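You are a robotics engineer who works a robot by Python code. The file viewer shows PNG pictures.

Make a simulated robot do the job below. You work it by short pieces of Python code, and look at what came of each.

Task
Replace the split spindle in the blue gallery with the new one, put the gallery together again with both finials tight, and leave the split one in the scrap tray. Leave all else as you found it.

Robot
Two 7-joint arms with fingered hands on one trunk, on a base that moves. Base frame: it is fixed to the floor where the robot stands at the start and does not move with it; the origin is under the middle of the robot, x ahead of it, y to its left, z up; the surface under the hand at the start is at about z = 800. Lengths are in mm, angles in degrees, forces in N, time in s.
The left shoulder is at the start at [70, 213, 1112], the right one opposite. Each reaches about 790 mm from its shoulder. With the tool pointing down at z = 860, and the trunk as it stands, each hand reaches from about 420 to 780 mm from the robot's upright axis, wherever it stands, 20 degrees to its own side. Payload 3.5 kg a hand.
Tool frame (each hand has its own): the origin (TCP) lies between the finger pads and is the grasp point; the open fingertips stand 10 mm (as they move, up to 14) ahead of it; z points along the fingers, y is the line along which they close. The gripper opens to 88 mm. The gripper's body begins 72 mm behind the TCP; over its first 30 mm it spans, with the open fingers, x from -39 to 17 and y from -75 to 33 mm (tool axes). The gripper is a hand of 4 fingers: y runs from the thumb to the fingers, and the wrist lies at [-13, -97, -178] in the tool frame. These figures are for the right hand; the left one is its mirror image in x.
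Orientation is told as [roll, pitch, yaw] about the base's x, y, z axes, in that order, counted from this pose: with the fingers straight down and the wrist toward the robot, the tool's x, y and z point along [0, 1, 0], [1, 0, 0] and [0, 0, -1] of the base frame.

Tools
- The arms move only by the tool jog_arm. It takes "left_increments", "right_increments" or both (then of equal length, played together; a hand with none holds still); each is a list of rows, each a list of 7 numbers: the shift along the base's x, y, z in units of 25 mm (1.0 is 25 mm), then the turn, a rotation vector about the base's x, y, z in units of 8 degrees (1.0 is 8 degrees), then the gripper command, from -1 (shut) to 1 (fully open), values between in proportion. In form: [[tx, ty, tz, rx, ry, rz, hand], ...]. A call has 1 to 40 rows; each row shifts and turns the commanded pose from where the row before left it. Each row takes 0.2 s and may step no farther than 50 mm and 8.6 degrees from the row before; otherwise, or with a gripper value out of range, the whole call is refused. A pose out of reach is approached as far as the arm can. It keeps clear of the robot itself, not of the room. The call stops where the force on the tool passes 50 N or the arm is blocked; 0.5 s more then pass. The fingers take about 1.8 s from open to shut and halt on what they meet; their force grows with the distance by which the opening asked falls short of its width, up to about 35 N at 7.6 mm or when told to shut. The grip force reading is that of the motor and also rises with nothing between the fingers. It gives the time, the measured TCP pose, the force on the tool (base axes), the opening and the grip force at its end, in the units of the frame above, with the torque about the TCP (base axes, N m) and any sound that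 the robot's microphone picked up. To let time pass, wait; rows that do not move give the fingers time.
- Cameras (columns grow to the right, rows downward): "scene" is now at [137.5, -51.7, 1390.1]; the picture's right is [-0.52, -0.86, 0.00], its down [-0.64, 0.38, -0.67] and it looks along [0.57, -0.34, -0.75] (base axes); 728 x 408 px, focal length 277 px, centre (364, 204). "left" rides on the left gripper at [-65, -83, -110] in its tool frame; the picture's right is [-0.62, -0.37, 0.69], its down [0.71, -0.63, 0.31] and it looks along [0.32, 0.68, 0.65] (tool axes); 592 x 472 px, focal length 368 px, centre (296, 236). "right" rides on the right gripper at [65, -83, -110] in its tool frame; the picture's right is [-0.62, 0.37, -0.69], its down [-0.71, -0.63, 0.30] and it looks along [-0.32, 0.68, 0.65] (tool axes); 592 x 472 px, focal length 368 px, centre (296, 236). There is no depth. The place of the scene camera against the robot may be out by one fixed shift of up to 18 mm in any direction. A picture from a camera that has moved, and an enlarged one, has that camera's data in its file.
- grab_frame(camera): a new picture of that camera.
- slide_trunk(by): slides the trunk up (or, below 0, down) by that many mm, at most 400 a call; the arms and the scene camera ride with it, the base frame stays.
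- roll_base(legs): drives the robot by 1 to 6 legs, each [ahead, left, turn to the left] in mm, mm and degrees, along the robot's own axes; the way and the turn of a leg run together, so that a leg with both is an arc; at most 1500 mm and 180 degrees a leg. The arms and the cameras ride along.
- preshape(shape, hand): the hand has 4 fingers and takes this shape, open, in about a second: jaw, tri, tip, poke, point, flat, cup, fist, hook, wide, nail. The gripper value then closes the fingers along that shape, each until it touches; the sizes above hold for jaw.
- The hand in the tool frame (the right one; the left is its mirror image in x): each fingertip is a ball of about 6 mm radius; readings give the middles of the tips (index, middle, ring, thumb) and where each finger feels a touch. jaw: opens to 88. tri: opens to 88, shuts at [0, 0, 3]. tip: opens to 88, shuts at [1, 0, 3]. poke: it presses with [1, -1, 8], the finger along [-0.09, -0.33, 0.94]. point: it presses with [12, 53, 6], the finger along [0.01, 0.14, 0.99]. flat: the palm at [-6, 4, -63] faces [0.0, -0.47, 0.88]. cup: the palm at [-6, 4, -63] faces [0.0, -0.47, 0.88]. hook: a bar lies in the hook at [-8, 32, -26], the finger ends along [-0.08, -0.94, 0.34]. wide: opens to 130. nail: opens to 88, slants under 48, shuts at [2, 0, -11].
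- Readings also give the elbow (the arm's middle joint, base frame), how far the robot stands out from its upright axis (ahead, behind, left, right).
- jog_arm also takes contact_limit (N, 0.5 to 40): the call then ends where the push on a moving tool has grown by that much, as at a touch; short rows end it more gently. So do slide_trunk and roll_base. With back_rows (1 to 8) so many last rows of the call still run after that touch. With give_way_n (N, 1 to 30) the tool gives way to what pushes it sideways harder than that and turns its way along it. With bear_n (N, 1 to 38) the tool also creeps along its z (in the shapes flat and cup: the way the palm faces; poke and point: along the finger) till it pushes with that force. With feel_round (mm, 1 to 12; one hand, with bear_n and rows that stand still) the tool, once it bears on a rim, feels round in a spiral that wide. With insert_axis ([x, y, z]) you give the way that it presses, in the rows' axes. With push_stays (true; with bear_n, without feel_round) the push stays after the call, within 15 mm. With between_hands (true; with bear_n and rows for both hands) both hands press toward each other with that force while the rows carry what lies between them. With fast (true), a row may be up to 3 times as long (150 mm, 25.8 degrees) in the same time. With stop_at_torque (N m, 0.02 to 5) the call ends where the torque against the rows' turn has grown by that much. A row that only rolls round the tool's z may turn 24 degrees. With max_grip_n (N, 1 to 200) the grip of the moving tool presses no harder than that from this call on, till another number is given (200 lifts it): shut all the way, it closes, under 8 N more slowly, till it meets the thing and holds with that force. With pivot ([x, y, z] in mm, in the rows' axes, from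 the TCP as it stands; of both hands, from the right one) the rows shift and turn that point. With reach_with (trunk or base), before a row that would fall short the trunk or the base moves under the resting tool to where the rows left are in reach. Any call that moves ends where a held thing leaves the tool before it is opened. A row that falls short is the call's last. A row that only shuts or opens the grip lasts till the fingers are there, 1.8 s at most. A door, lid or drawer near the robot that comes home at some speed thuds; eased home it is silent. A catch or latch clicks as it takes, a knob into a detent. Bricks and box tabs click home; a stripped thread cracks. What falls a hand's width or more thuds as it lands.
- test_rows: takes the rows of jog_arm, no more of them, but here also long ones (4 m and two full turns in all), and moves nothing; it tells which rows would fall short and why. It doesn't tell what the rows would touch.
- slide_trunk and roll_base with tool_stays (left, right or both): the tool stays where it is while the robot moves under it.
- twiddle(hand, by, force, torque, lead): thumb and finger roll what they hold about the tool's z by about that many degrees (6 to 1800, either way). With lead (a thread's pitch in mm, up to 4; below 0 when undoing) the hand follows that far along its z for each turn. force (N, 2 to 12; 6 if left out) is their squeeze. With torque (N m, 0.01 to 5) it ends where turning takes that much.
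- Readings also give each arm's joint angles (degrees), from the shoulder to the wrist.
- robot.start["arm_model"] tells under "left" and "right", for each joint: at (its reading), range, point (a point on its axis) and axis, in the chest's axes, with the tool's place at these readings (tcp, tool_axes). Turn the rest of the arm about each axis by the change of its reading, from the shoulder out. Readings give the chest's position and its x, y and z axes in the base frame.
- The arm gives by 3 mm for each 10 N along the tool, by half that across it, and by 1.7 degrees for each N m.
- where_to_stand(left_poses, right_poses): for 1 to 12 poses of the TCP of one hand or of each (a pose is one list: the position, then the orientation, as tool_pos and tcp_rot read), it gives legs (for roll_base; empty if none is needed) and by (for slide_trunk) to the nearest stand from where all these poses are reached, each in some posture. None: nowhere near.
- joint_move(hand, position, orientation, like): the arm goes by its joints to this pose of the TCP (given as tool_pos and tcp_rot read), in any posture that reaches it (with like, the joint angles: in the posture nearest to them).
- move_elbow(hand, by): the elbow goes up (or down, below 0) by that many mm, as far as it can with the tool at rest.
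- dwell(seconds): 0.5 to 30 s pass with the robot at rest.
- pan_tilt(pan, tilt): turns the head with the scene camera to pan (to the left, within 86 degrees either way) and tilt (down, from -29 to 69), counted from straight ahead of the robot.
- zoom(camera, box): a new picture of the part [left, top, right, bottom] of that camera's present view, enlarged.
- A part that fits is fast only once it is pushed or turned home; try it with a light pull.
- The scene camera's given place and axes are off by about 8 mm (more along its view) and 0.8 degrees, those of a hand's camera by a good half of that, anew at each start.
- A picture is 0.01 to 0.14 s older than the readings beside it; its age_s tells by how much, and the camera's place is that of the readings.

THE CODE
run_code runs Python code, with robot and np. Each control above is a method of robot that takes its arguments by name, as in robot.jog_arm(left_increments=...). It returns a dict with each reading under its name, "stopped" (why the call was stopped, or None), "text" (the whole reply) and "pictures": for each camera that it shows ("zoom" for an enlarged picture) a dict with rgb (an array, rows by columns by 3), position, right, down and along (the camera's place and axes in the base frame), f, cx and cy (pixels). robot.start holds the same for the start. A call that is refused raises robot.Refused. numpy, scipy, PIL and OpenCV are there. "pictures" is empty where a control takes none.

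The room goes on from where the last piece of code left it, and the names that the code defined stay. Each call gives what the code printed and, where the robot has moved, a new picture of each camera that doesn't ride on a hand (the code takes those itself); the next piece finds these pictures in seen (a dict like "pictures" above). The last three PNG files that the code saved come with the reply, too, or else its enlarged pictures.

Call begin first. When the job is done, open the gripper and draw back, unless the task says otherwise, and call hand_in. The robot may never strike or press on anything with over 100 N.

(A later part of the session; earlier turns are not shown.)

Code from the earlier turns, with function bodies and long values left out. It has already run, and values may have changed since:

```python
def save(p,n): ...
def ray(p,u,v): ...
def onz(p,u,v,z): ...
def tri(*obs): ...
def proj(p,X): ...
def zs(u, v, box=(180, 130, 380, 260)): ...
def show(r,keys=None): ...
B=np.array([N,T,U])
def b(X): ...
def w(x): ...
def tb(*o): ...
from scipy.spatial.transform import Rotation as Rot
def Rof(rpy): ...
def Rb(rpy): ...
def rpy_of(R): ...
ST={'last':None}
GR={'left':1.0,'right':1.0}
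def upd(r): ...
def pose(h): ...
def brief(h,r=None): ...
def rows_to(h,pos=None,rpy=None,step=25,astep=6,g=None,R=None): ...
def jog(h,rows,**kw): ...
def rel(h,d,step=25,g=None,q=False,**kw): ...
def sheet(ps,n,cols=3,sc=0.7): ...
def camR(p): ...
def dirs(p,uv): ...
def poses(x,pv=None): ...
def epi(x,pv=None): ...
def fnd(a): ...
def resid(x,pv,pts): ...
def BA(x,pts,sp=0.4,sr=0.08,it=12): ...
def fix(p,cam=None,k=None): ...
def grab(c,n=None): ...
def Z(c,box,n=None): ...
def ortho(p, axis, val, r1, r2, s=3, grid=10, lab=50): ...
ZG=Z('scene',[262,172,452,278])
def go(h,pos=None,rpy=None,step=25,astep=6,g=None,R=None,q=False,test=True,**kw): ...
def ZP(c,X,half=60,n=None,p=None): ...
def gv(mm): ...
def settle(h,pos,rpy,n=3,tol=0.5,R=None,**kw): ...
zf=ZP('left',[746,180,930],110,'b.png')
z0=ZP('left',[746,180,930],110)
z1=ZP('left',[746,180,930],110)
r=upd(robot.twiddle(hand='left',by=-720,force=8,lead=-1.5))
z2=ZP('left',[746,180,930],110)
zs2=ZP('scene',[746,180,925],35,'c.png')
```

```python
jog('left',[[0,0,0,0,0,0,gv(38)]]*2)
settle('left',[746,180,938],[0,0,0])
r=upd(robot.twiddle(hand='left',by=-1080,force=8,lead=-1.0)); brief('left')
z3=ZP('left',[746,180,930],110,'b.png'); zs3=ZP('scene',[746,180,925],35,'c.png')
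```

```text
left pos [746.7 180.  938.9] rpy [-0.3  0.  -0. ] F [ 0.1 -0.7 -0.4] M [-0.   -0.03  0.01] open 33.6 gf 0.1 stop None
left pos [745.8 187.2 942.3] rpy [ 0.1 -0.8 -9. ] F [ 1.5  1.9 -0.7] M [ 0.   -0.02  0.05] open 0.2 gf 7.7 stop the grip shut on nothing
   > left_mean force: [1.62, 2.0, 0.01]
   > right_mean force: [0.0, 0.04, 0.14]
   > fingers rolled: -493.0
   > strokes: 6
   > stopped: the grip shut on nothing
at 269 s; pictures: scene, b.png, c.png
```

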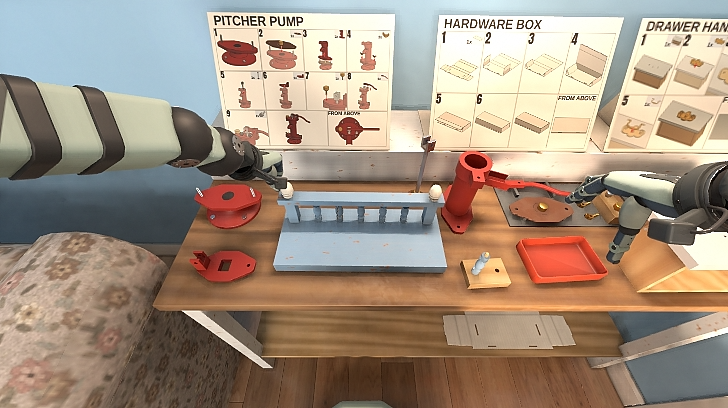

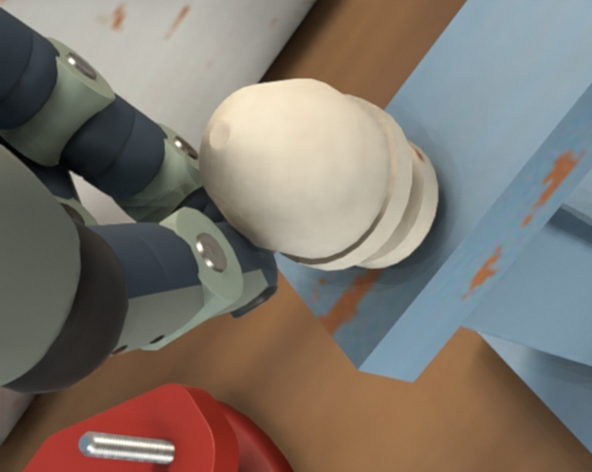

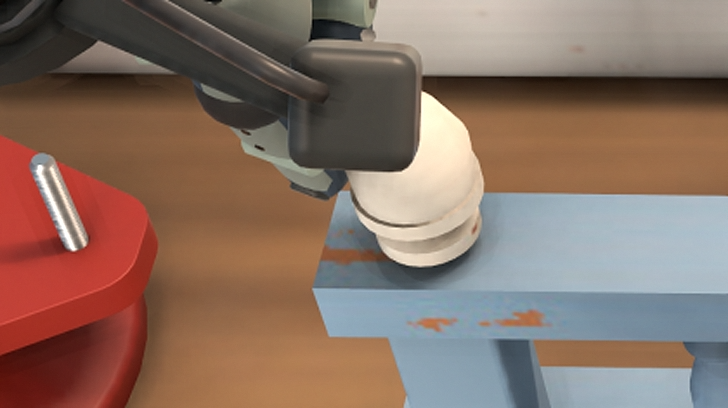

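```python
GR['left']=-1
rel('left',[0,8,0],step=4)
rel('left',[0,0,70],step=15)
r=upd(robot.preshape(shape='tri',hand='left')); GR['left']=1; print(r['left_fingertips'],r['left_opening'])
go('left',[660,260,1010],[0,0,0])
for mm in (50,36,26):
    r=jog('left',[[0,0,0,0,0,0,gv(mm)]]*2); print(mm,r['left_fingertips'],r['left_opening'])
upd(robot.dwell(seconds=0.5))
ZG2=Z('scene',[262,172,452,278]); zl=ZP('left',[746,165,925],90)
sheet([ortho(ZG,'z',914,(230,-190),(780,710)),ortho(ZG2,'z',914,(230,-190),(780,710)),ortho(zl,'z',914,(230,-190),(780,710))],'a.png',cols=1,sc=1)
save(zl,'b.png')
```

```text
left pos [742.9 192.1 941.6] rpy [ 0.2 -0.7 -9.1] F [ 0.3 -0.8  0.4] M [ 0.   -0.01  0.  ] open 0.2 gf 35.1 stop stopped in row 2 (left hand): the held thing left the tool; the commanded pose is now the measured one
   > stopped in row 2 (left hand): the held thing left the tool; the commanded pose is now the measured one
left pos [ 744.   192.1 1010.8] rpy [ 0.2 -0.7 -9. ] F [0.2 0.7 0.5] M [ 0.01 -0.01  0.  ] open 0.2 gf 34.9 stop None
[[-6.2, 44.5, 4.0], [7.0, 41.7, 4.1], [20.6, -5.7, -47.9], [2.3, -41.4, 5.1]] 80.6
left pos [ 661.8  259.9 1011.9] rpy [-0.1  0.  -0.4] F [0.8 1.8 0.1] M [ 0.    0.   -0.01] open 80.9 gf 0.1 stop None
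50 [[-6.8, 30.3, 3.2], [7.4, 31.0, 2.7], [21.1, -6.2, -46.1], [-0.5, -30.7, 1.5]] 48.8
36 [[-6.7, 24.5, 3.8], [7.3, 22.8, 4.2], [21.1, -6.2, -46.1], [0.5, -25.3, 1.7]] 35.1
26 [[-6.5, 18.9, 2.1], [7.5, 18.5, 2.9], [20.9, -5.9, -47.1], [-0.2, -19.2, 1.9]] 25.0
at 279 s; pictures: scene, a.png, b.png
```

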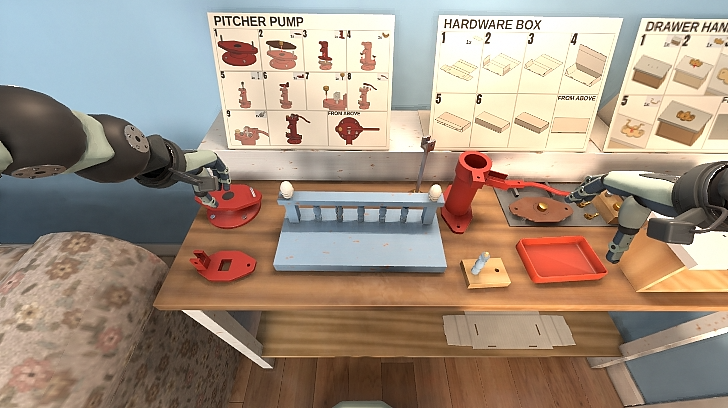

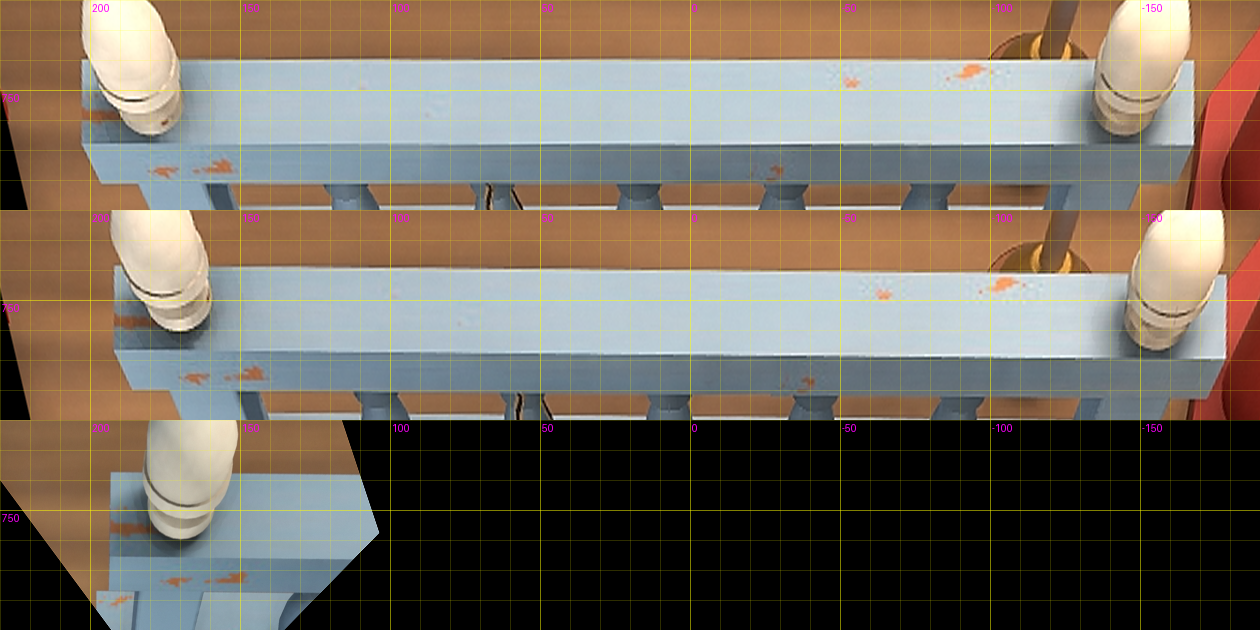

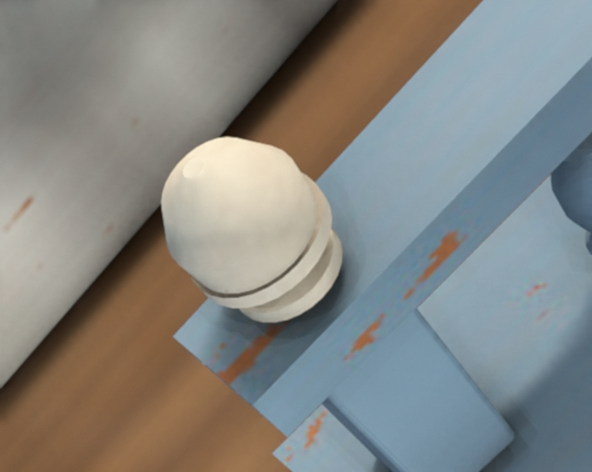

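```python
FL=np.array([747.3,169.3])
go('left',[*FL,1000],[0,0,0],g=gv(42))
go('left',[*FL,985],[0,0,-50])
for k in range(4):
    go('left',[*FL,985],[0,0,-50],q=True,test=False); brief('left')
def turn(h,deg,dz=0,a=10,g=None,**kw):
    n=int(np.ceil(abs(deg)/a)); g=GR[h] if g is None else g
    return jog(h,[[0,0,dz/n/25,0,0,deg/n/8,g]]*n,**kw)
for d in (30,30,30,-90,90,-90):
    turn('left',d,a=7.5); brief('left')
upd(robot.dwell(seconds=1)); brief('left')
```

```text
left pos [745.9 170.9 998.8] rpy [-0.1  0.   0.1] F [ 0.3 -1.5 -0.1] M [-0.    0.02  0.01] open 41.3 gf 0.1 stop None
left pos [747.9 167.8 985.6] rpy [ -0.1  -0.1 -49.8] F [ 0.2 -0.4  0.6] M [-0.04 -0.01 -0.01] open 41.3 gf 0.0 stop None
left pos [746.  169.4 984.6] rpy [ -0.1  -0.1 -49.8] F [-0.7 -0.1 -0.4] M [-0.01  0.03  0.02] open 41.3 gf 0.1 stop None
left pos [747.6 167.6 985.9] rpy [  0.2   0.4 -50.3] F [-0.6  0.2 -0.5] M [0.01 0.02 0.  ] open 41.3 gf 0.0 stop None
left pos [748.1 169.8 986.2] rpy [  0.2  -0.3 -49.7] F [ 0.1  0.2 -0.4] M [0. 0. 0.] open 41.3 gf 0.0 stop None
left pos [746.9 169.5 983.3] rpy [ -0.2   0.1 -50.2] F [0.3 0.3 1.1] M [ 0.02 -0.02  0.02] open 41.3 gf 0.0 stop None
left pos [747.2 169.8 983.7] rpy [ -0.2   0.  -20.1] F [ 0.5  0.4 -0.5] M [ 0.01  0.01 -0.01] open 41.3 gf 0.0 stop None
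left pos [745.6 169.2 985.1] rpy [0.2 0.2 9.7] F [-0.5  1.  -0.6] M [ 0.02  0.   -0.01] open 41.3 gf 0.1 stop None
left pos [746.7 170.1 985.7] rpy [ 0.1  0.  39.7] F [ 1.   0.6 -0.2] M [ 0.    0.   -0.01] open 41.3 gf 0.0 stop None
left pos [747.1 169.2 983.5] rpy [ -0.1  -0.3 -50.2] F [-0.2 -0.1  0.1] M [0.02 0.   0.03] open 41.3 gf 0.1 stop None
left pos [746.9 169.7 983.4] rpy [-0.1  0.1 39.6] F [-0.6  0.3 -0.7] M [-0.03  0.   -0.02] open 41.3 gf 0.0 stop None
left pos [746.9 171.1 984.2] rpy [ -0.    0.2 -50.3] F [-0.6 -0.5 -0.9] M [-0.01 -0.03  0.02] open 41.3 gf 0.1 stop None
left pos [746.8 171.  984.3] rpy [  0.1   0.2 -50.2] F [0.2 0.2 0.2] M [0.01 0.   0.01] open 41.3 gf 0.1 stop None
   > left_mean force: [0.02, -0.1, -0.01]
   > right_mean force: [-0.13, 0.12, 0.11]
at 302 s; pictures: scene
```

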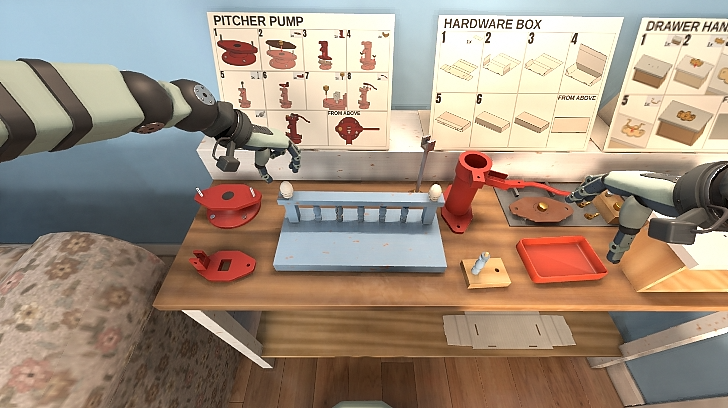

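```python
EST={h:pose(h) for h in ('left','right')}
def sync(h): EST[h]=pose(h)
def jog(h,rows,**kw):
    r=upd(robot.jog_arm(**{h+'_increments':rows},**kw)); GR[h]=rows[-1][6]
    p,R=EST[h];pm,Rm=pose(h)
    for row in rows:
        p=p+25*np.array(row[:3]);R=Rot.from_rotvec(np.radians(8*np.array(row[3:6]))).as_matrix()@R
    dr=Rot.from_matrix(Rm@R.T).as_rotvec()
    if r['stopped'] or any(k in kw for k in ('bear_n','give_way_n','pivot')) or np.linalg.norm(pm-p)>4 or np.degrees(np.linalg.norm(dr))>2: EST[h]=(pm,Rm)
    else: EST[h]=(p+0.25*(pm-p),Rot.from_rotvec(0.25*dr).as_matrix()@R)
    return r
def rows_to(h,pos=None,rpy=None,step=25,astep=6,g=None,R=None):
    p,R0_=EST[h]
    dp=(w(pos)-p) if pos is not None else np.zeros(3)
    if R is None and rpy is not None: R=Rb(rpy)
    dr=np.degrees(Rot.from_matrix(R@R0_.T).as_rotvec()) if R is not None else np.zeros(3)
    n=int(max(1,np.ceil(np.linalg.norm(dp)/step),np.ceil(np.linalg.norm(dr)/astep)))
    g=GR[h] if g is None else g
    return [[*map(float,dp/n/25),*map(float,dr/n/8),float(g)]]*n
def grip(h,g,n=2,**kw): return jog(h,[[0,0,0,0,0,0,float(g)]]*n,**kw)
def mf(h,s=0.8):
    r=upd(robot.dwell(seconds=s)); return (B@np.array(r[h+'_mean force'])).round(2)
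go('left',[*FL,965],[0,0,-50],q=True)
go('left',[*FL,938],[0,0,-50],step=8,contact_limit=4)
go('left',[*FL,938],[0,0,-50])
print(mf('left'))
r=grip('left',-1,max_grip_n=8); brief('left'); print(r['left_fingertips'],r.get('left_touch')); print(mf('left'))
z0=ZP('left',[*FL,930],110,'a.png')
```

```text
left pos [748.7 169.9 938. ] rpy [ -0.4  -0.1 -50.2] F [ 0.5 -0.5 -0.5] M [0.01 0.04 0.02] open 41.3 gf 0.0 stop None
left pos [746.1 167.5 936.3] rpy [ -0.5  -0.2 -50.3] F [ 0.6 -0.2  0. ] M [0.   0.   0.01] open 41.3 gf 0.1 stop None
[-0.32  0.12  0.19]
left pos [746.  167.3 936.4] rpy [ -0.3  -0.1 -50. ] F [0.8 0.2 1.9] M [-0.02 -0.01  0.02] open 17.4 gf 5.8 stop None
   > left_mean force: [0.07, -0.19, 0.21]
   > left_touch: [[-5.4, 8.7, 3.2], [6.1, 10.1, 2.8], -, [0.1, -14.2, 2.2]]
   > right_mean force: [-0.17, -0.15, 0.15]
[[-7.5, 12.9, 3.4], [7.7, 14.3, 3.4], [21.2, -6.0, -48.0], [-0.3, -17.9, 3.2]] [[-5.4, 8.7, 3.2], [6.1, 10.1, 2.8], None, [0.1, -14.2, 2.2]]
[ 0.27 -0.72  0.03]
at 308 s; pictures: scene, a.png
```

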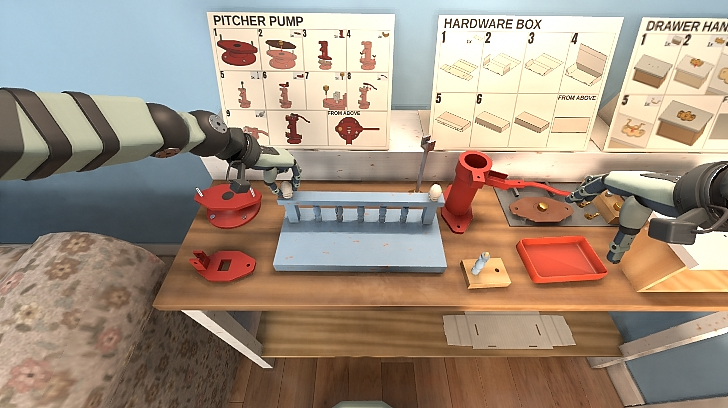

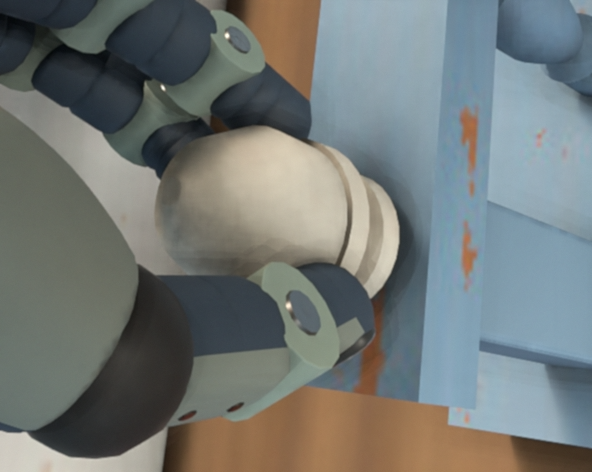

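```python
r=turn('left',90,0.25,a=7.5); brief('left'); print(r['left_fingertips']); print(mf('left'))
for k in range(3):
    r=rel('left',[0,0,0.7],q=True); print(b(pose('left')[0]),mf('left'),ST['last']['left_fingertips'])
    if ST['last']['left_mean force'][2]<-2: break
z0=ZP('left',[*FL,930],110,'a.png')
```

```text
left pos [748.3 166.9 937.3] rpy [-0.1 -0.3 40.4] F [ 2.9 -2.   0.2] M [-0.    0.02 -0.06] open 15.0 gf 8.1 stop None
   > left_touch: [[-1.6, 4.7, 2.0], [7.6, 12.4, 3.1], -, [3.1, -11.1, 1.4]]
[[-6.8, 6.8, 3.4], [6.9, 15.1, 3.9], [21.1, -4.2, -54.5], [0.0, -14.4, 2.3]]
[ 2.63 -1.53  0.18]
[748.6 167.1 937.2] [ 2.82 -1.54 -0.21] [[-7.2, 8.1, 3.3], [6.9, 15.1, 3.9], [21.1, -4.2, -54.5], [-0.3, -16.2, 1.7]]
[748.7 167.3 937.8] [ 1.93 -2.58 -0.03] [[-6.8, 6.2, 2.1], [8.2, 15.1, 4.3], [21.1, -4.2, -54.5], [-0.5, -14.7, 2.4]]
[746.3 168.6 938.4] [ 2.   -1.37 -0.7 ] [[-6.2, 4.4, 1.7], [7.3, 13.3, 2.4], [21.1, -4.2, -54.5], [-0.5, -14.7, 2.4]]
at 316 s; pictures: scene, a.png
```

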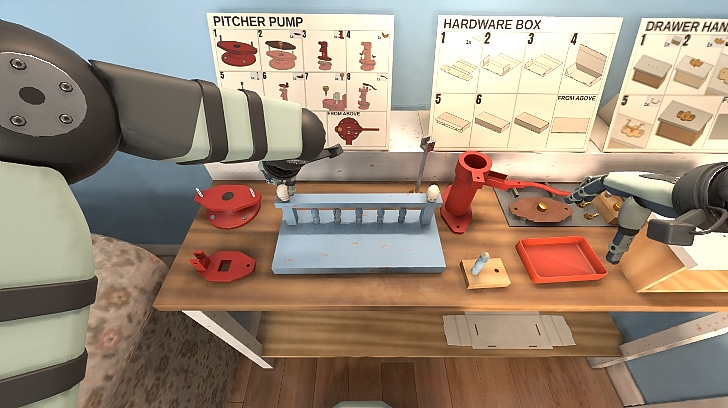

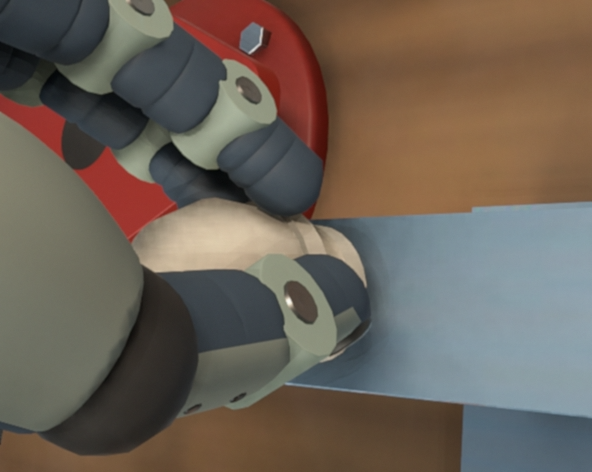

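```python
grip('left',gv(50)); sync('left')
rel('left',[0,0,60],step=15,q=True)
go('left',[680,250,1010],[0,0,0])
upd(robot.dwell(seconds=0.5))
ZG3=Z('scene',[262,172,452,278]); zl=ZP('left',[746,165,925],90)
sheet([ortho(ZG,'z',914,(230,-190),(780,710)),ortho(ZG3,'z',914,(230,-190),(780,710)),ortho(zl,'z',914,(230,-190),(780,710))],'a.png',cols=1,sc=1)
save(zl,'b.png')
```

```text
left pos [ 680.4  248.9 1009.4] rpy [ 0.1 -0.1 -0.2] F [-0.1 -0.3  0.3] M [ 0.02 -0.02  0.  ] open 48.3 gf 0.2 stop None
at 322 s; pictures: scene, a.png, b.png
```

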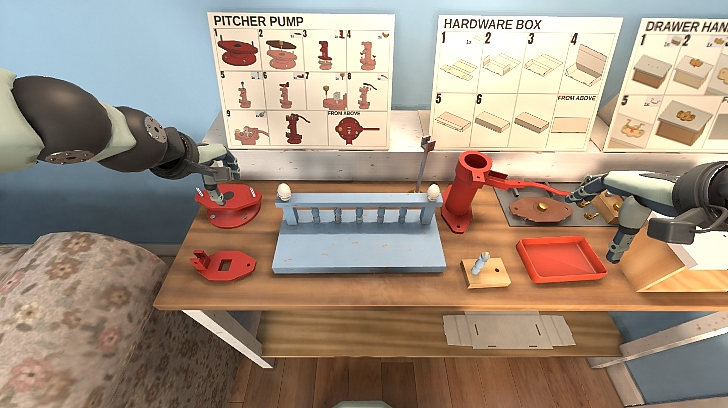

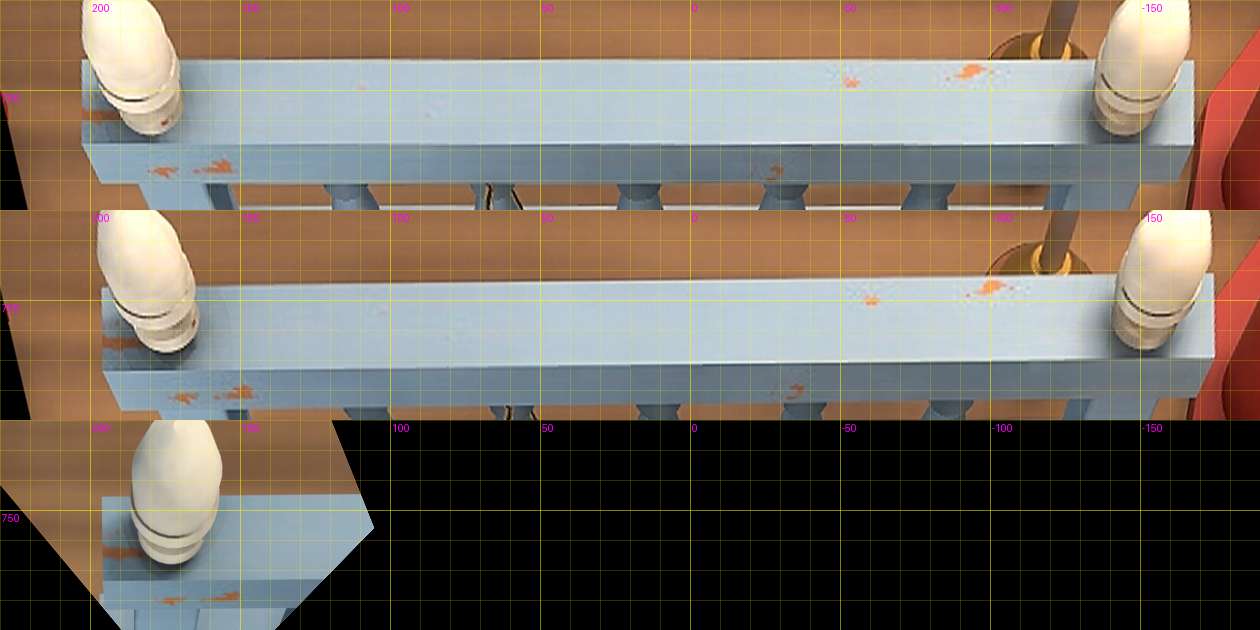

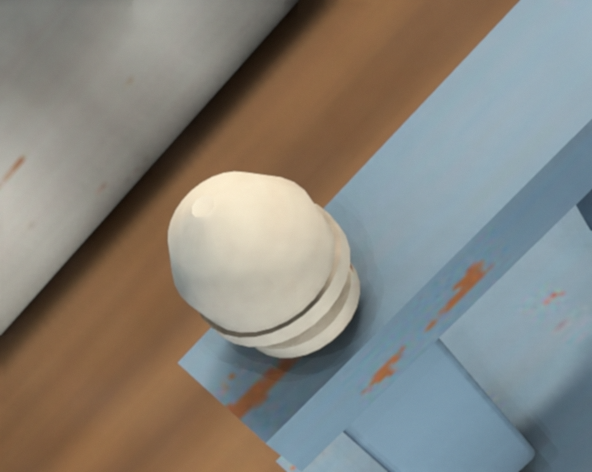

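```python
FL=np.array([740.5,173.2])
zs4=ZP('scene',[746,180,925],35)
sheet([zs2,zs3,zs4],'c.png',cols=2,sc=0.85)
go('left',[650,225,1000],[0,-15,-10],q=True)
go('left',[650,210,900],[0,-15,-10]); upd(robot.dwell(seconds=0.5))
p=grab('left','b.png')
zf4=ZP('left',[*FL,925],60)
sheet([ortho(zf4,'n',FL[0],(205,145),(965,895),s=9,grid=5,lab=10),zf4],'a.png',cols=2,sc=1)
```

```text
left pos [650.8 209.4 899.5] rpy [  0.  -15.  -10.3] F [-0.4 -0.4  0.2] M [0.02 0.   0.01] open 48.6 gf 0.0 stop None
at 326 s; pictures: scene, c.png, b.png, a.png
```

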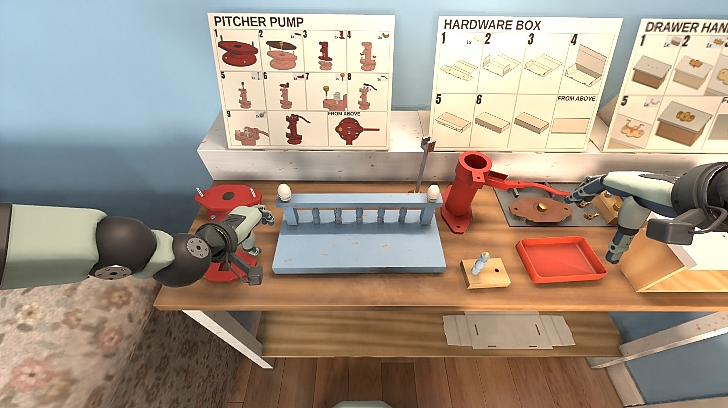

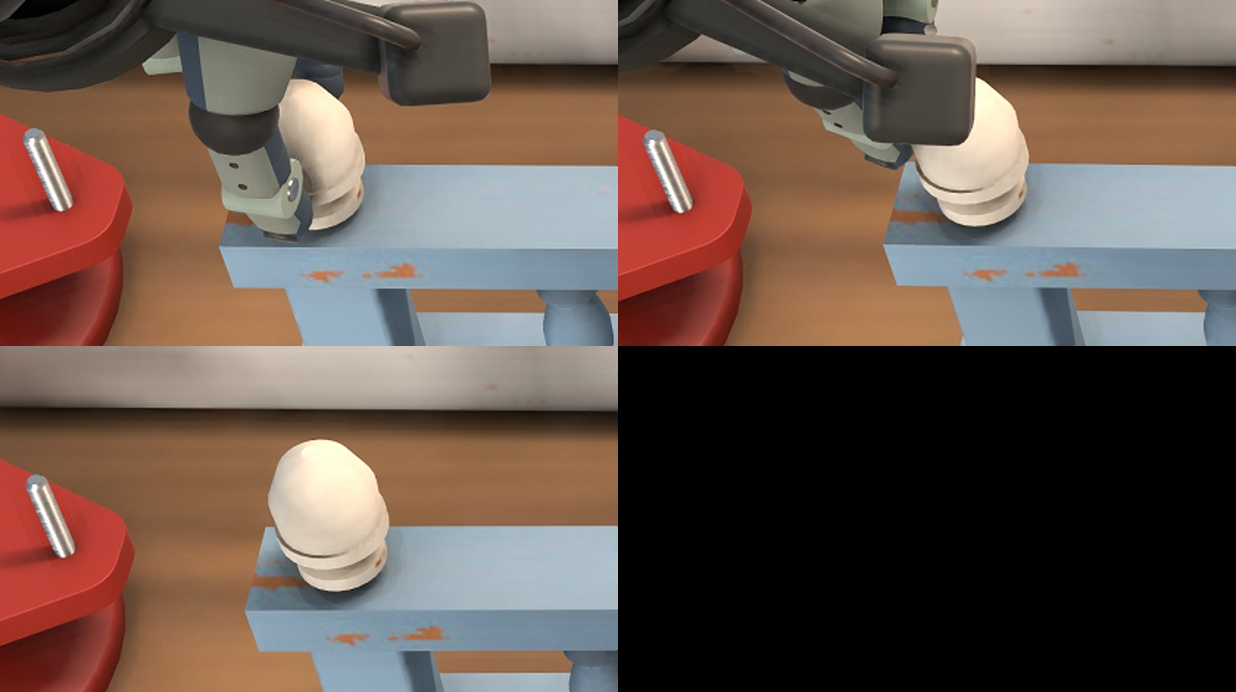

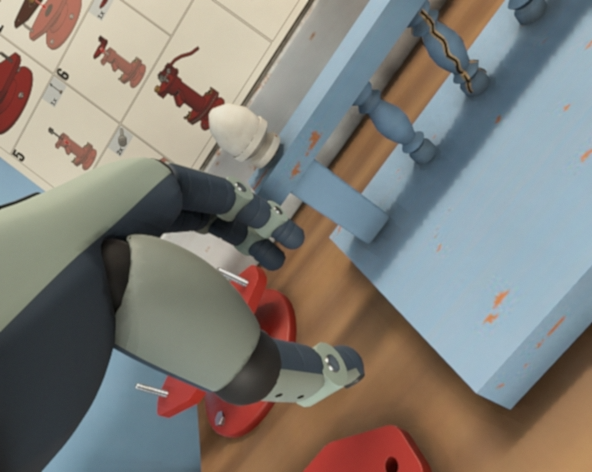

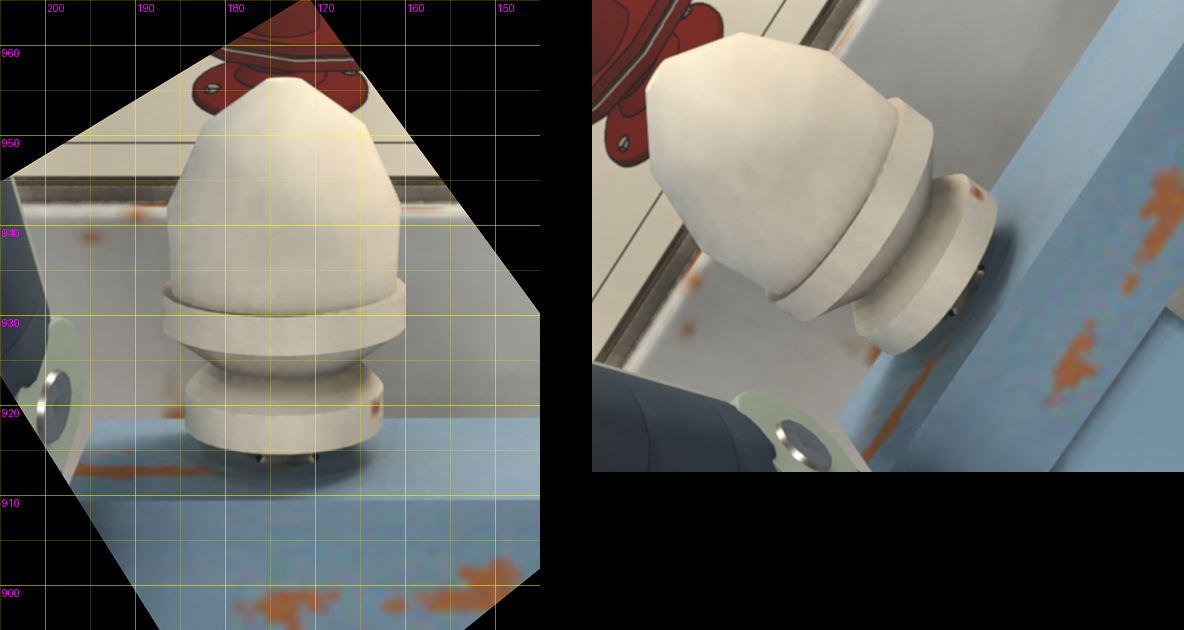

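```python
rel('left',[0,10,110],q=True)
go('left',[*FL,1000],[0,0,-30],g=gv(44),q=True)
sync('right')
go('right',[600,-120,1030],[0,0,10])
r=upd(robot.preshape(shape='poke',hand='right')); print(r['right_fingertips'],r['right_opening'])
go('right',[660,-30,900],[0,0,10])
go('right',[660,-30,845],[0,0,10])
r=rel('right',[0,0,-20],step=3,contact_limit=4)
print(r['right_fingertips'])
```

```text
right pos [ 601.8 -120.4 1029.9] rpy [-0.1  0.1 10. ] F [ 0.2 -0.1 -0.1] M [0.02 0.02 0.04] open 87.7 gf 0.0 stop None
[[1.9, 6.7, 4.5], [-8.4, -2.6, -36.1], [-22.1, -6.1, -41.2], [10.4, 1.1, -33.2]] 0.2
right pos [659.3 -31.2 898.1] rpy [-0.1  0.1 10. ] F [-0.   1.1 -0.1] M [-0.01 -0.01  0.  ] open 0.2 gf 0.1 stop None
right pos [663.1 -30.9 843.7] rpy [-0.2  0.2 10. ] F [ 0.1  0.5 -0.1] M [ 0.   -0.02 -0.02] open 0.2 gf 0.0 stop None
right pos [663.7 -30.9 836.2] rpy [-0.1  0.1 10. ] F [ 0.2 -0.8  2. ] M [0.   0.   0.02] open 0.2 gf 0.1 stop stopped in row 5 (right hand): the force on the tool changed by as much as was asked; the commanded pose now lies on the row's line, as far along as the tool got
   > right_touch: [[5.0, 3.2, 9.4], -, -, -]
   > stopped in row 5 (right hand): the force on the tool changed by as much as was asked; the commanded pose now lies on the row's line, as far along as the tool got
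[[2.0, 0.4, 1.8], [-7.9, -3.0, -40.4], [-21.3, -5.7, -45.9], [4.7, -3.2, -33.9]]
at 338 s; pictures: scene
```

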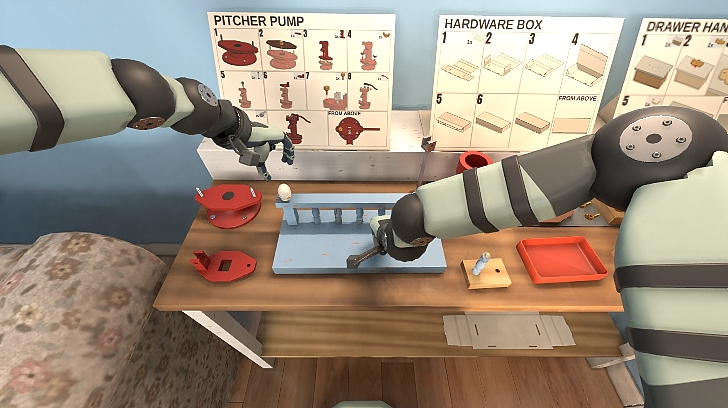

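```python
r=grip('right',GR['right'],n=8,bear_n=18,push_stays=True); brief('right'); print(r['right_fingertips'])
print(mf('right'))
go('left',[*FL,965],[0,0,-30],q=True)
go('left',[*FL,939],[0,0,-30],step=6)
z0=ZP('left',[*FL,930],110)
print(mf('left'))
r=grip('left',-1,max_grip_n=20); brief('left'); print(r['left_fingertips']); print(mf('left'))
z1=ZP('left',[*FL,930],110)
sheet([z0,z1],'a.png',cols=2,sc=1)
```

```text
right pos [663.1 -30.8 836.1] rpy [ 0.3 -0.9  9.8] F [ 2.   1.2 18. ] M [ 0.08 -0.07 -0.01] open 0.2 gf 0.1 stop None
   > left_mean force: [0.04, 0.27, 0.06]
   > right_mean force: [2.34, 0.12, 15.97]
   > right_still pressing with: 18
   > right_touch: [[3.7, 2.7, 8.1], -, -, -]
[[2.0, 0.4, 1.8], [-7.9, -3.0, -40.4], [-21.3, -5.7, -45.9], [4.7, -3.2, -33.9]]
[ 2.34  1.2  17.06]
left pos [744.  173.  940.3] rpy [ -0.2   0.  -29.9] F [0.4 0.8 0.9] M [-0.    0.01  0.07] open 44.5 gf 0.1 stop None
   > right_still pressing with: 18
   > right_touch: [[3.6, 2.1, 9.1], -, -, -]
[ 0.17 -0.28  0.3 ]
left pos [742.3 172.8 939.8] rpy [ -0.2   0.  -29.9] F [-0.5  0.2 -0.1] M [-0.01 -0.    0.01] open 16.9 gf 14.4 stop None
   > left_mean force: [-0.11, 0.14, 0.1]
   > left_touch: [[-6.5, 8.7, 2.9], [5.8, 8.1, 3.0], -, [-1.5, -15.3, 2.0]]
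   > right_mean force: [4.36, -0.98, 14.88]
   > right_still pressing with: 18
   > right_touch: [[6.8, -10.8, 2.4], -, -, -]
[[-7.3, 11.5, 2.8], [6.9, 10.8, 2.9], [21.2, -6.8, -48.8], [-0.4, -19.6, 2.0]]
[ 1.02 -0.27 -0.17]
at 348 s; pictures: scene, a.png
```

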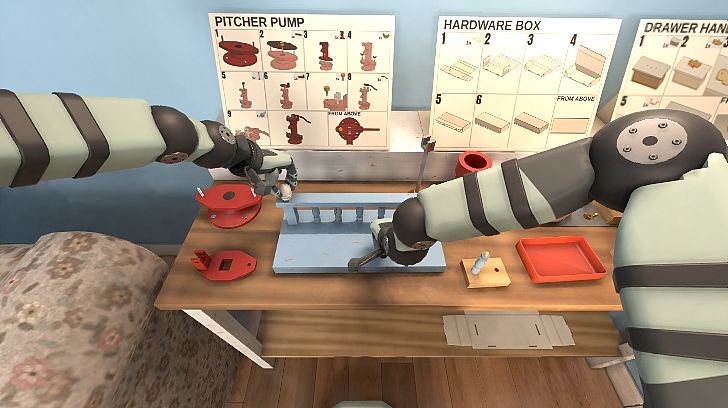

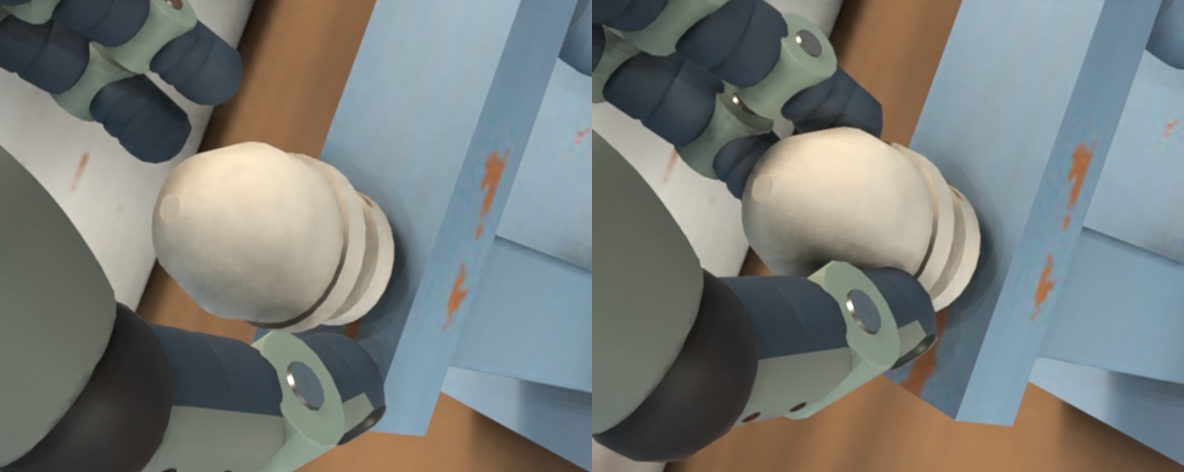

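```python
def st(h,tag=''):
    r=ST['last'];p,R=pose(h)
    print(tag,b(p),'yaw %.1f'%rpy_of(B@R)[2],'F',b(r.get(h+'_mean force',r[h+'_ft_force'])),'Mz',r[h+'_moment'][2],'op',r[h+'_opening'],'gf',r[h+'_grasp_force'],'touch',r.get(h+'_touch'),r['stopped'] or '')
ims=[]
for k in range(4):
    turn('left',8,0.02,a=2); st('left'); ims.append(ZP('left',[*FL,930],110))
sheet(ims,'a.png',cols=2,sc=1)
```

```text
[741.1 172.2 942.5] yaw -22.1 F [2.3 1.3 1.4] Mz 0.0 op 13.8 gf 20.3 touch [[-5.8, 9.5, 2.5], [5.3, 9.1, 3.4], None, [-1.3, -14.8, 1.3]] 
 [741.  172.6 942.8] yaw -13.7 F [3.4 2.4 1.2] Mz 0.0 op 13.9 gf 19.8 touch [[-5.7, 9.4, 3.1], [5.5, 9.2, 2.9], None, [-2.2, -13.8, 2.5]] 
 [741.  174.4 941.3] yaw -5.9 F [ 3.6  1.3 -0.7] Mz -0.03 op 13.8 gf 20.1 touch [[-5.1, 10.4, 2.3], [4.6, 8.9, 3.1], None, [-0.5, -14.4, 2.0]] 
 [741.1 173.9 941.2] yaw 2.3 F [2.  2.1 1.1] Mz -0.01 op 14.0 gf 20.4 touch [[-6.9, 9.0, 2.9], [4.7, 9.1, 3.2], None, [0.1, -14.0, 2.4]]
at 354 s; pictures: scene, a.png
```

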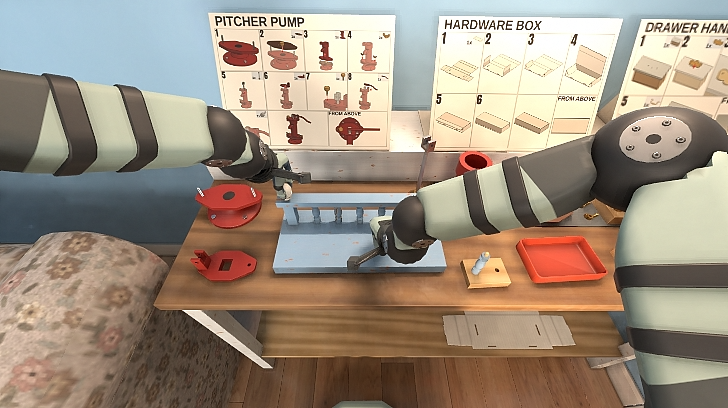

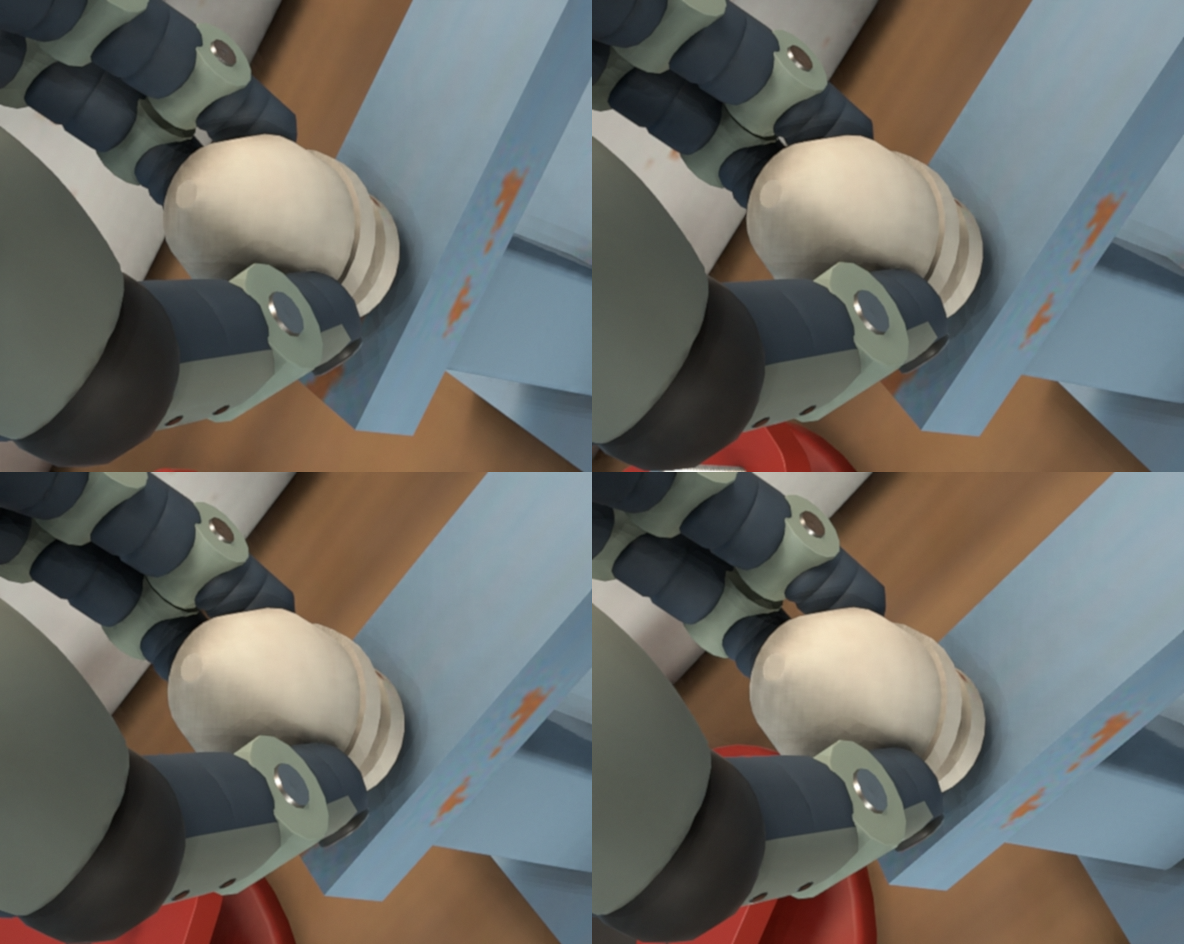

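```python
r=rel('left',[0,0,6],step=1,contact_limit=3); print(mf('left')); st('left')
z1=ZP('left',[*FL,930],110); zs5=ZP('scene',[746,180,925],35)
sheet([z1,zs5],'a.png',cols=2,sc=0.9)
```

```text
left pos [741.3 174.4 947.1] rpy [0.  0.  2.1] F [-0.2  1.2 -1.4] M [ 0.04 -0.01 -0.02] open 13.4 gf 19.7 stop None
   > left_touch: [[-5.7, 9.6, 3.2], [5.1, 7.1, 4.3], -, [-1.2, -15.8, 2.5]]
   > right_still pressing with: 18
   > right_touch: [[3.2, 5.8, 10.3], -, -, -]
[-0.21  0.9  -0.21]
 [741.6 174.4 946.9] yaw 2.1 F [-0.2  0.9 -0.2] Mz -0.02 op 13.3 gf 19.6 touch [[-6.1, 10.3, 3.0], [6.0, 8.3, 4.4], None, [-1.3, -15.3, 1.2]]
at 356 s; pictures: scene, a.png
```

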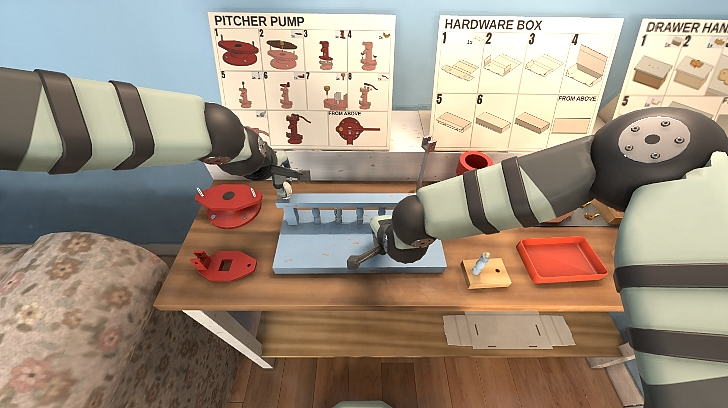

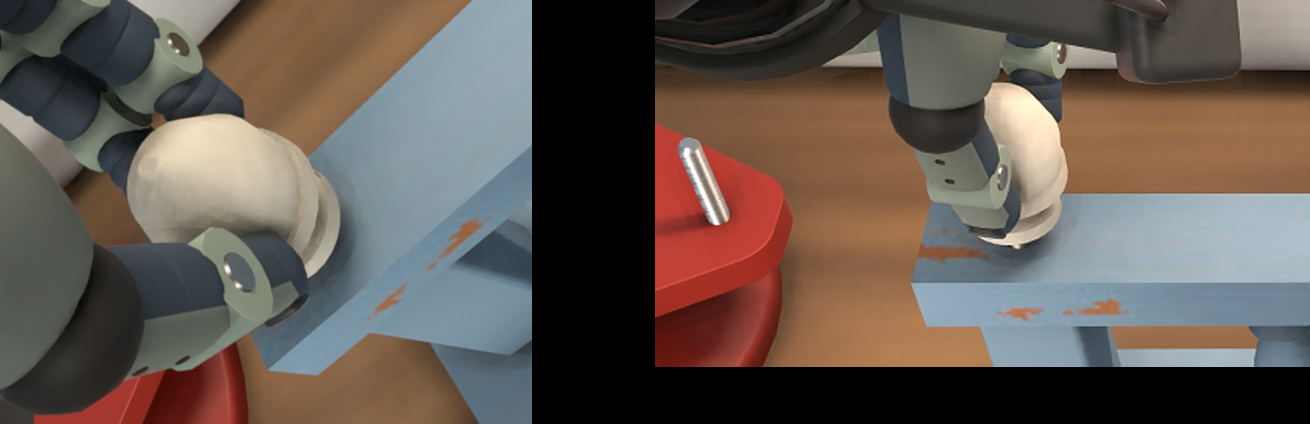

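```python
r=rel('left',[0,0,30],step=3,contact_limit=3); print(mf('left')); st('left')
z1=ZP('left',[*FL,935],130); zs5=ZP('scene',[746,180,935],35)
sheet([z1,zs5],'a.png',cols=2,sc=0.9)
```

```text
left pos [743.2 172.1 979.4] rpy [ 0.  -0.1  2.1] F [ 0.1 -0.1 -0.5] M [-0.03 -0.03 -0.04] open 13.3 gf 20.0 stop None
   > left_touch: [[-6.5, 9.5, 4.3], [5.5, 8.5, 3.0], -, [0.0, -15.4, 2.2]]
   > right_still pressing with: 18
   > right_touch: [[6.8, -11.4, 3.6], -, -, -]
[-0.22 -0.39 -0.14]
 [741.9 173.3 979.9] yaw 2.1 F [-0.2 -0.4 -0.1] Mz 0.0 op 13.3 gf 20.0 touch [[-5.3, 9.7, 4.3], [6.3, 7.7, 2.8], None, [0.3, -14.1, 3.0]]
at 360 s; pictures: scene, a.png
```

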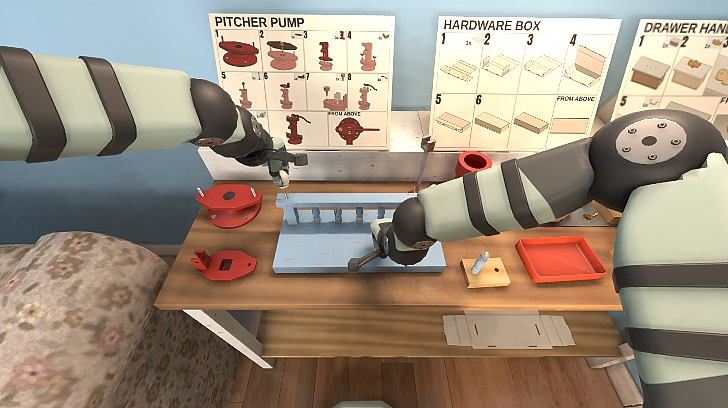

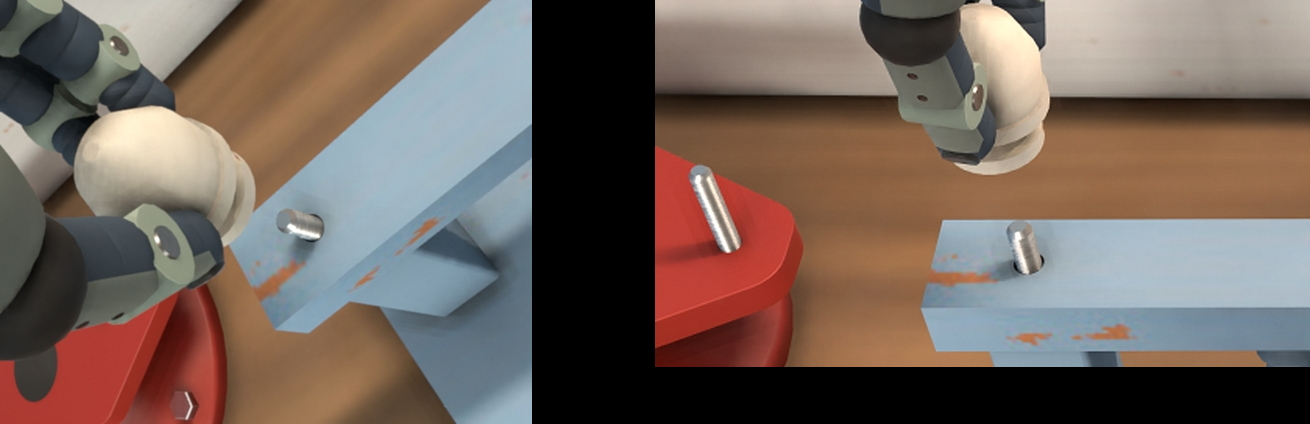

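```python
zstudL=z1
go('left',[655,168,980],[0,0,0],q=True)
go('left',[655,168,862],[0,0,0],step=15)
r=rel('left',[0,0,-20],step=1.5,contact_limit=2); print(mf('left')); st('left')
z1=ZP('left',[655,168,845],130,'a.png')
```

```text
left pos [654.8 168.1 861. ] rpy [0.1 0.  0.2] F [-0.2  0.4 -0.3] M [-0.02  0.03  0.  ] open 13.6 gf 19.9 stop None
   > left_touch: [[-3.3, 10.5, 3.0], [7.6, 8.0, 2.7], -, [0.6, -15.2, 2.0]]
   > right_still pressing with: 18
   > right_touch: [[2.7, 8.1, 10.2], -, -, -]
left pos [655.3 168.2 849.4] rpy [0.1 0.  0.2] F [0.3 0.4 1.6] M [ 0.   -0.02  0.01] open 13.5 gf 20.2 stop stopped in row 9 (left hand): the force on the tool changed by as much as was asked; the commanded pose now lies on the row's line, as far along as the tool got
   > left_touch: [[-3.5, 10.3, 2.7], [6.7, 8.5, 2.9], -, [2.2, -15.4, 1.9]]
   > right_still pressing with: 18
   > right_touch: [[4.3, 5.7, 8.5], -, -, -]
   > stopped in row 9 (left hand): the force on the tool changed by as much as was asked; the commanded pose now lies on the row's line, as far along as the tool got
[0.55 0.16 1.33]
 [655.2 168.2 849.2] yaw 0.2 F [0.5 0.2 1.3] Mz -0.01 op 13.2 gf 14.2 touch [[-4.6, 7.9, 3.0], [7.0, 7.5, 2.3], None, [1.7, -15.3, 1.9]]
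at 367 s; pictures: scene, a.png
```

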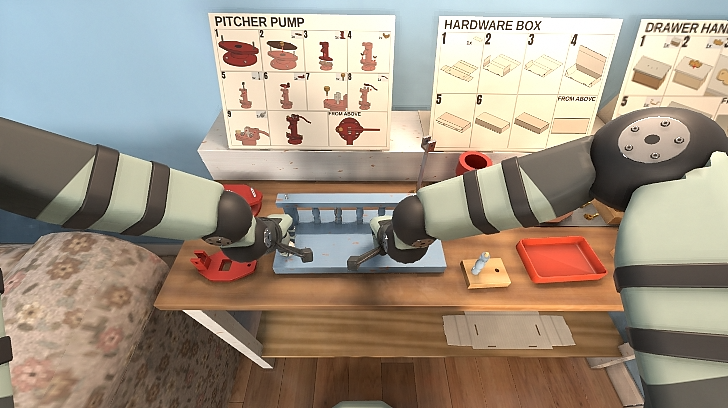

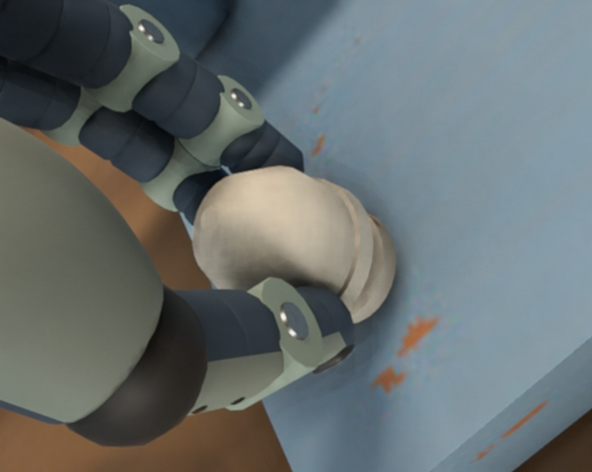

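```python
jog('left',[[0,0,0,0,0,0,gv(m)] for m in (16,20,24,28,34,40,44,44)]); st('left')
rel('left',[0,0,50],step=8,q=True)
z1=ZP('left',[655,168,845],130,'a.png')
go('left',[640,200,1000],[0,0,0],q=True)
sync('right'); rel('right',[0,0,30],step=6); 
go('right',[620,-130,1030],[0,0,10])
r=upd(robot.preshape(shape='tri',hand='right')); GR['right']=1
grip('right',gv(42))
upd(robot.dwell(seconds=0.5))
ZG4=Z('scene',[262,172,452,278]); zr=ZP('right',[745,-151,925],90)
sheet([ortho(ZG,'z',914,(230,-190),(780,710)),ortho(ZG4,'z',914,(230,-190),(780,710)),ortho(zr,'z',914,(230,-190),(780,710))],'b.png',cols=1,sc=1)
```

```text
[653.7 167.8 850.1] yaw 0.2 F [-0.1 -0.   0.1] Mz 0.0 op 42.8 gf 0.0 touch None 
right pos [656.4 -32.1 855.2] rpy [-0.2 -0.1  9.8] F [-0.6 -0.3 -0.6] M [ 0.01  0.   -0.01] open 0.2 gf 0.1 stop None
right pos [ 619.7 -132.4 1029. ] rpy [ 0.1  0.  10.1] F [ 0.  -0.2  0.7] M [ 0.01 -0.03 -0.01] open 0.2 gf 0.0 stop None
at 382 s; pictures: scene, a.png, b.png
```

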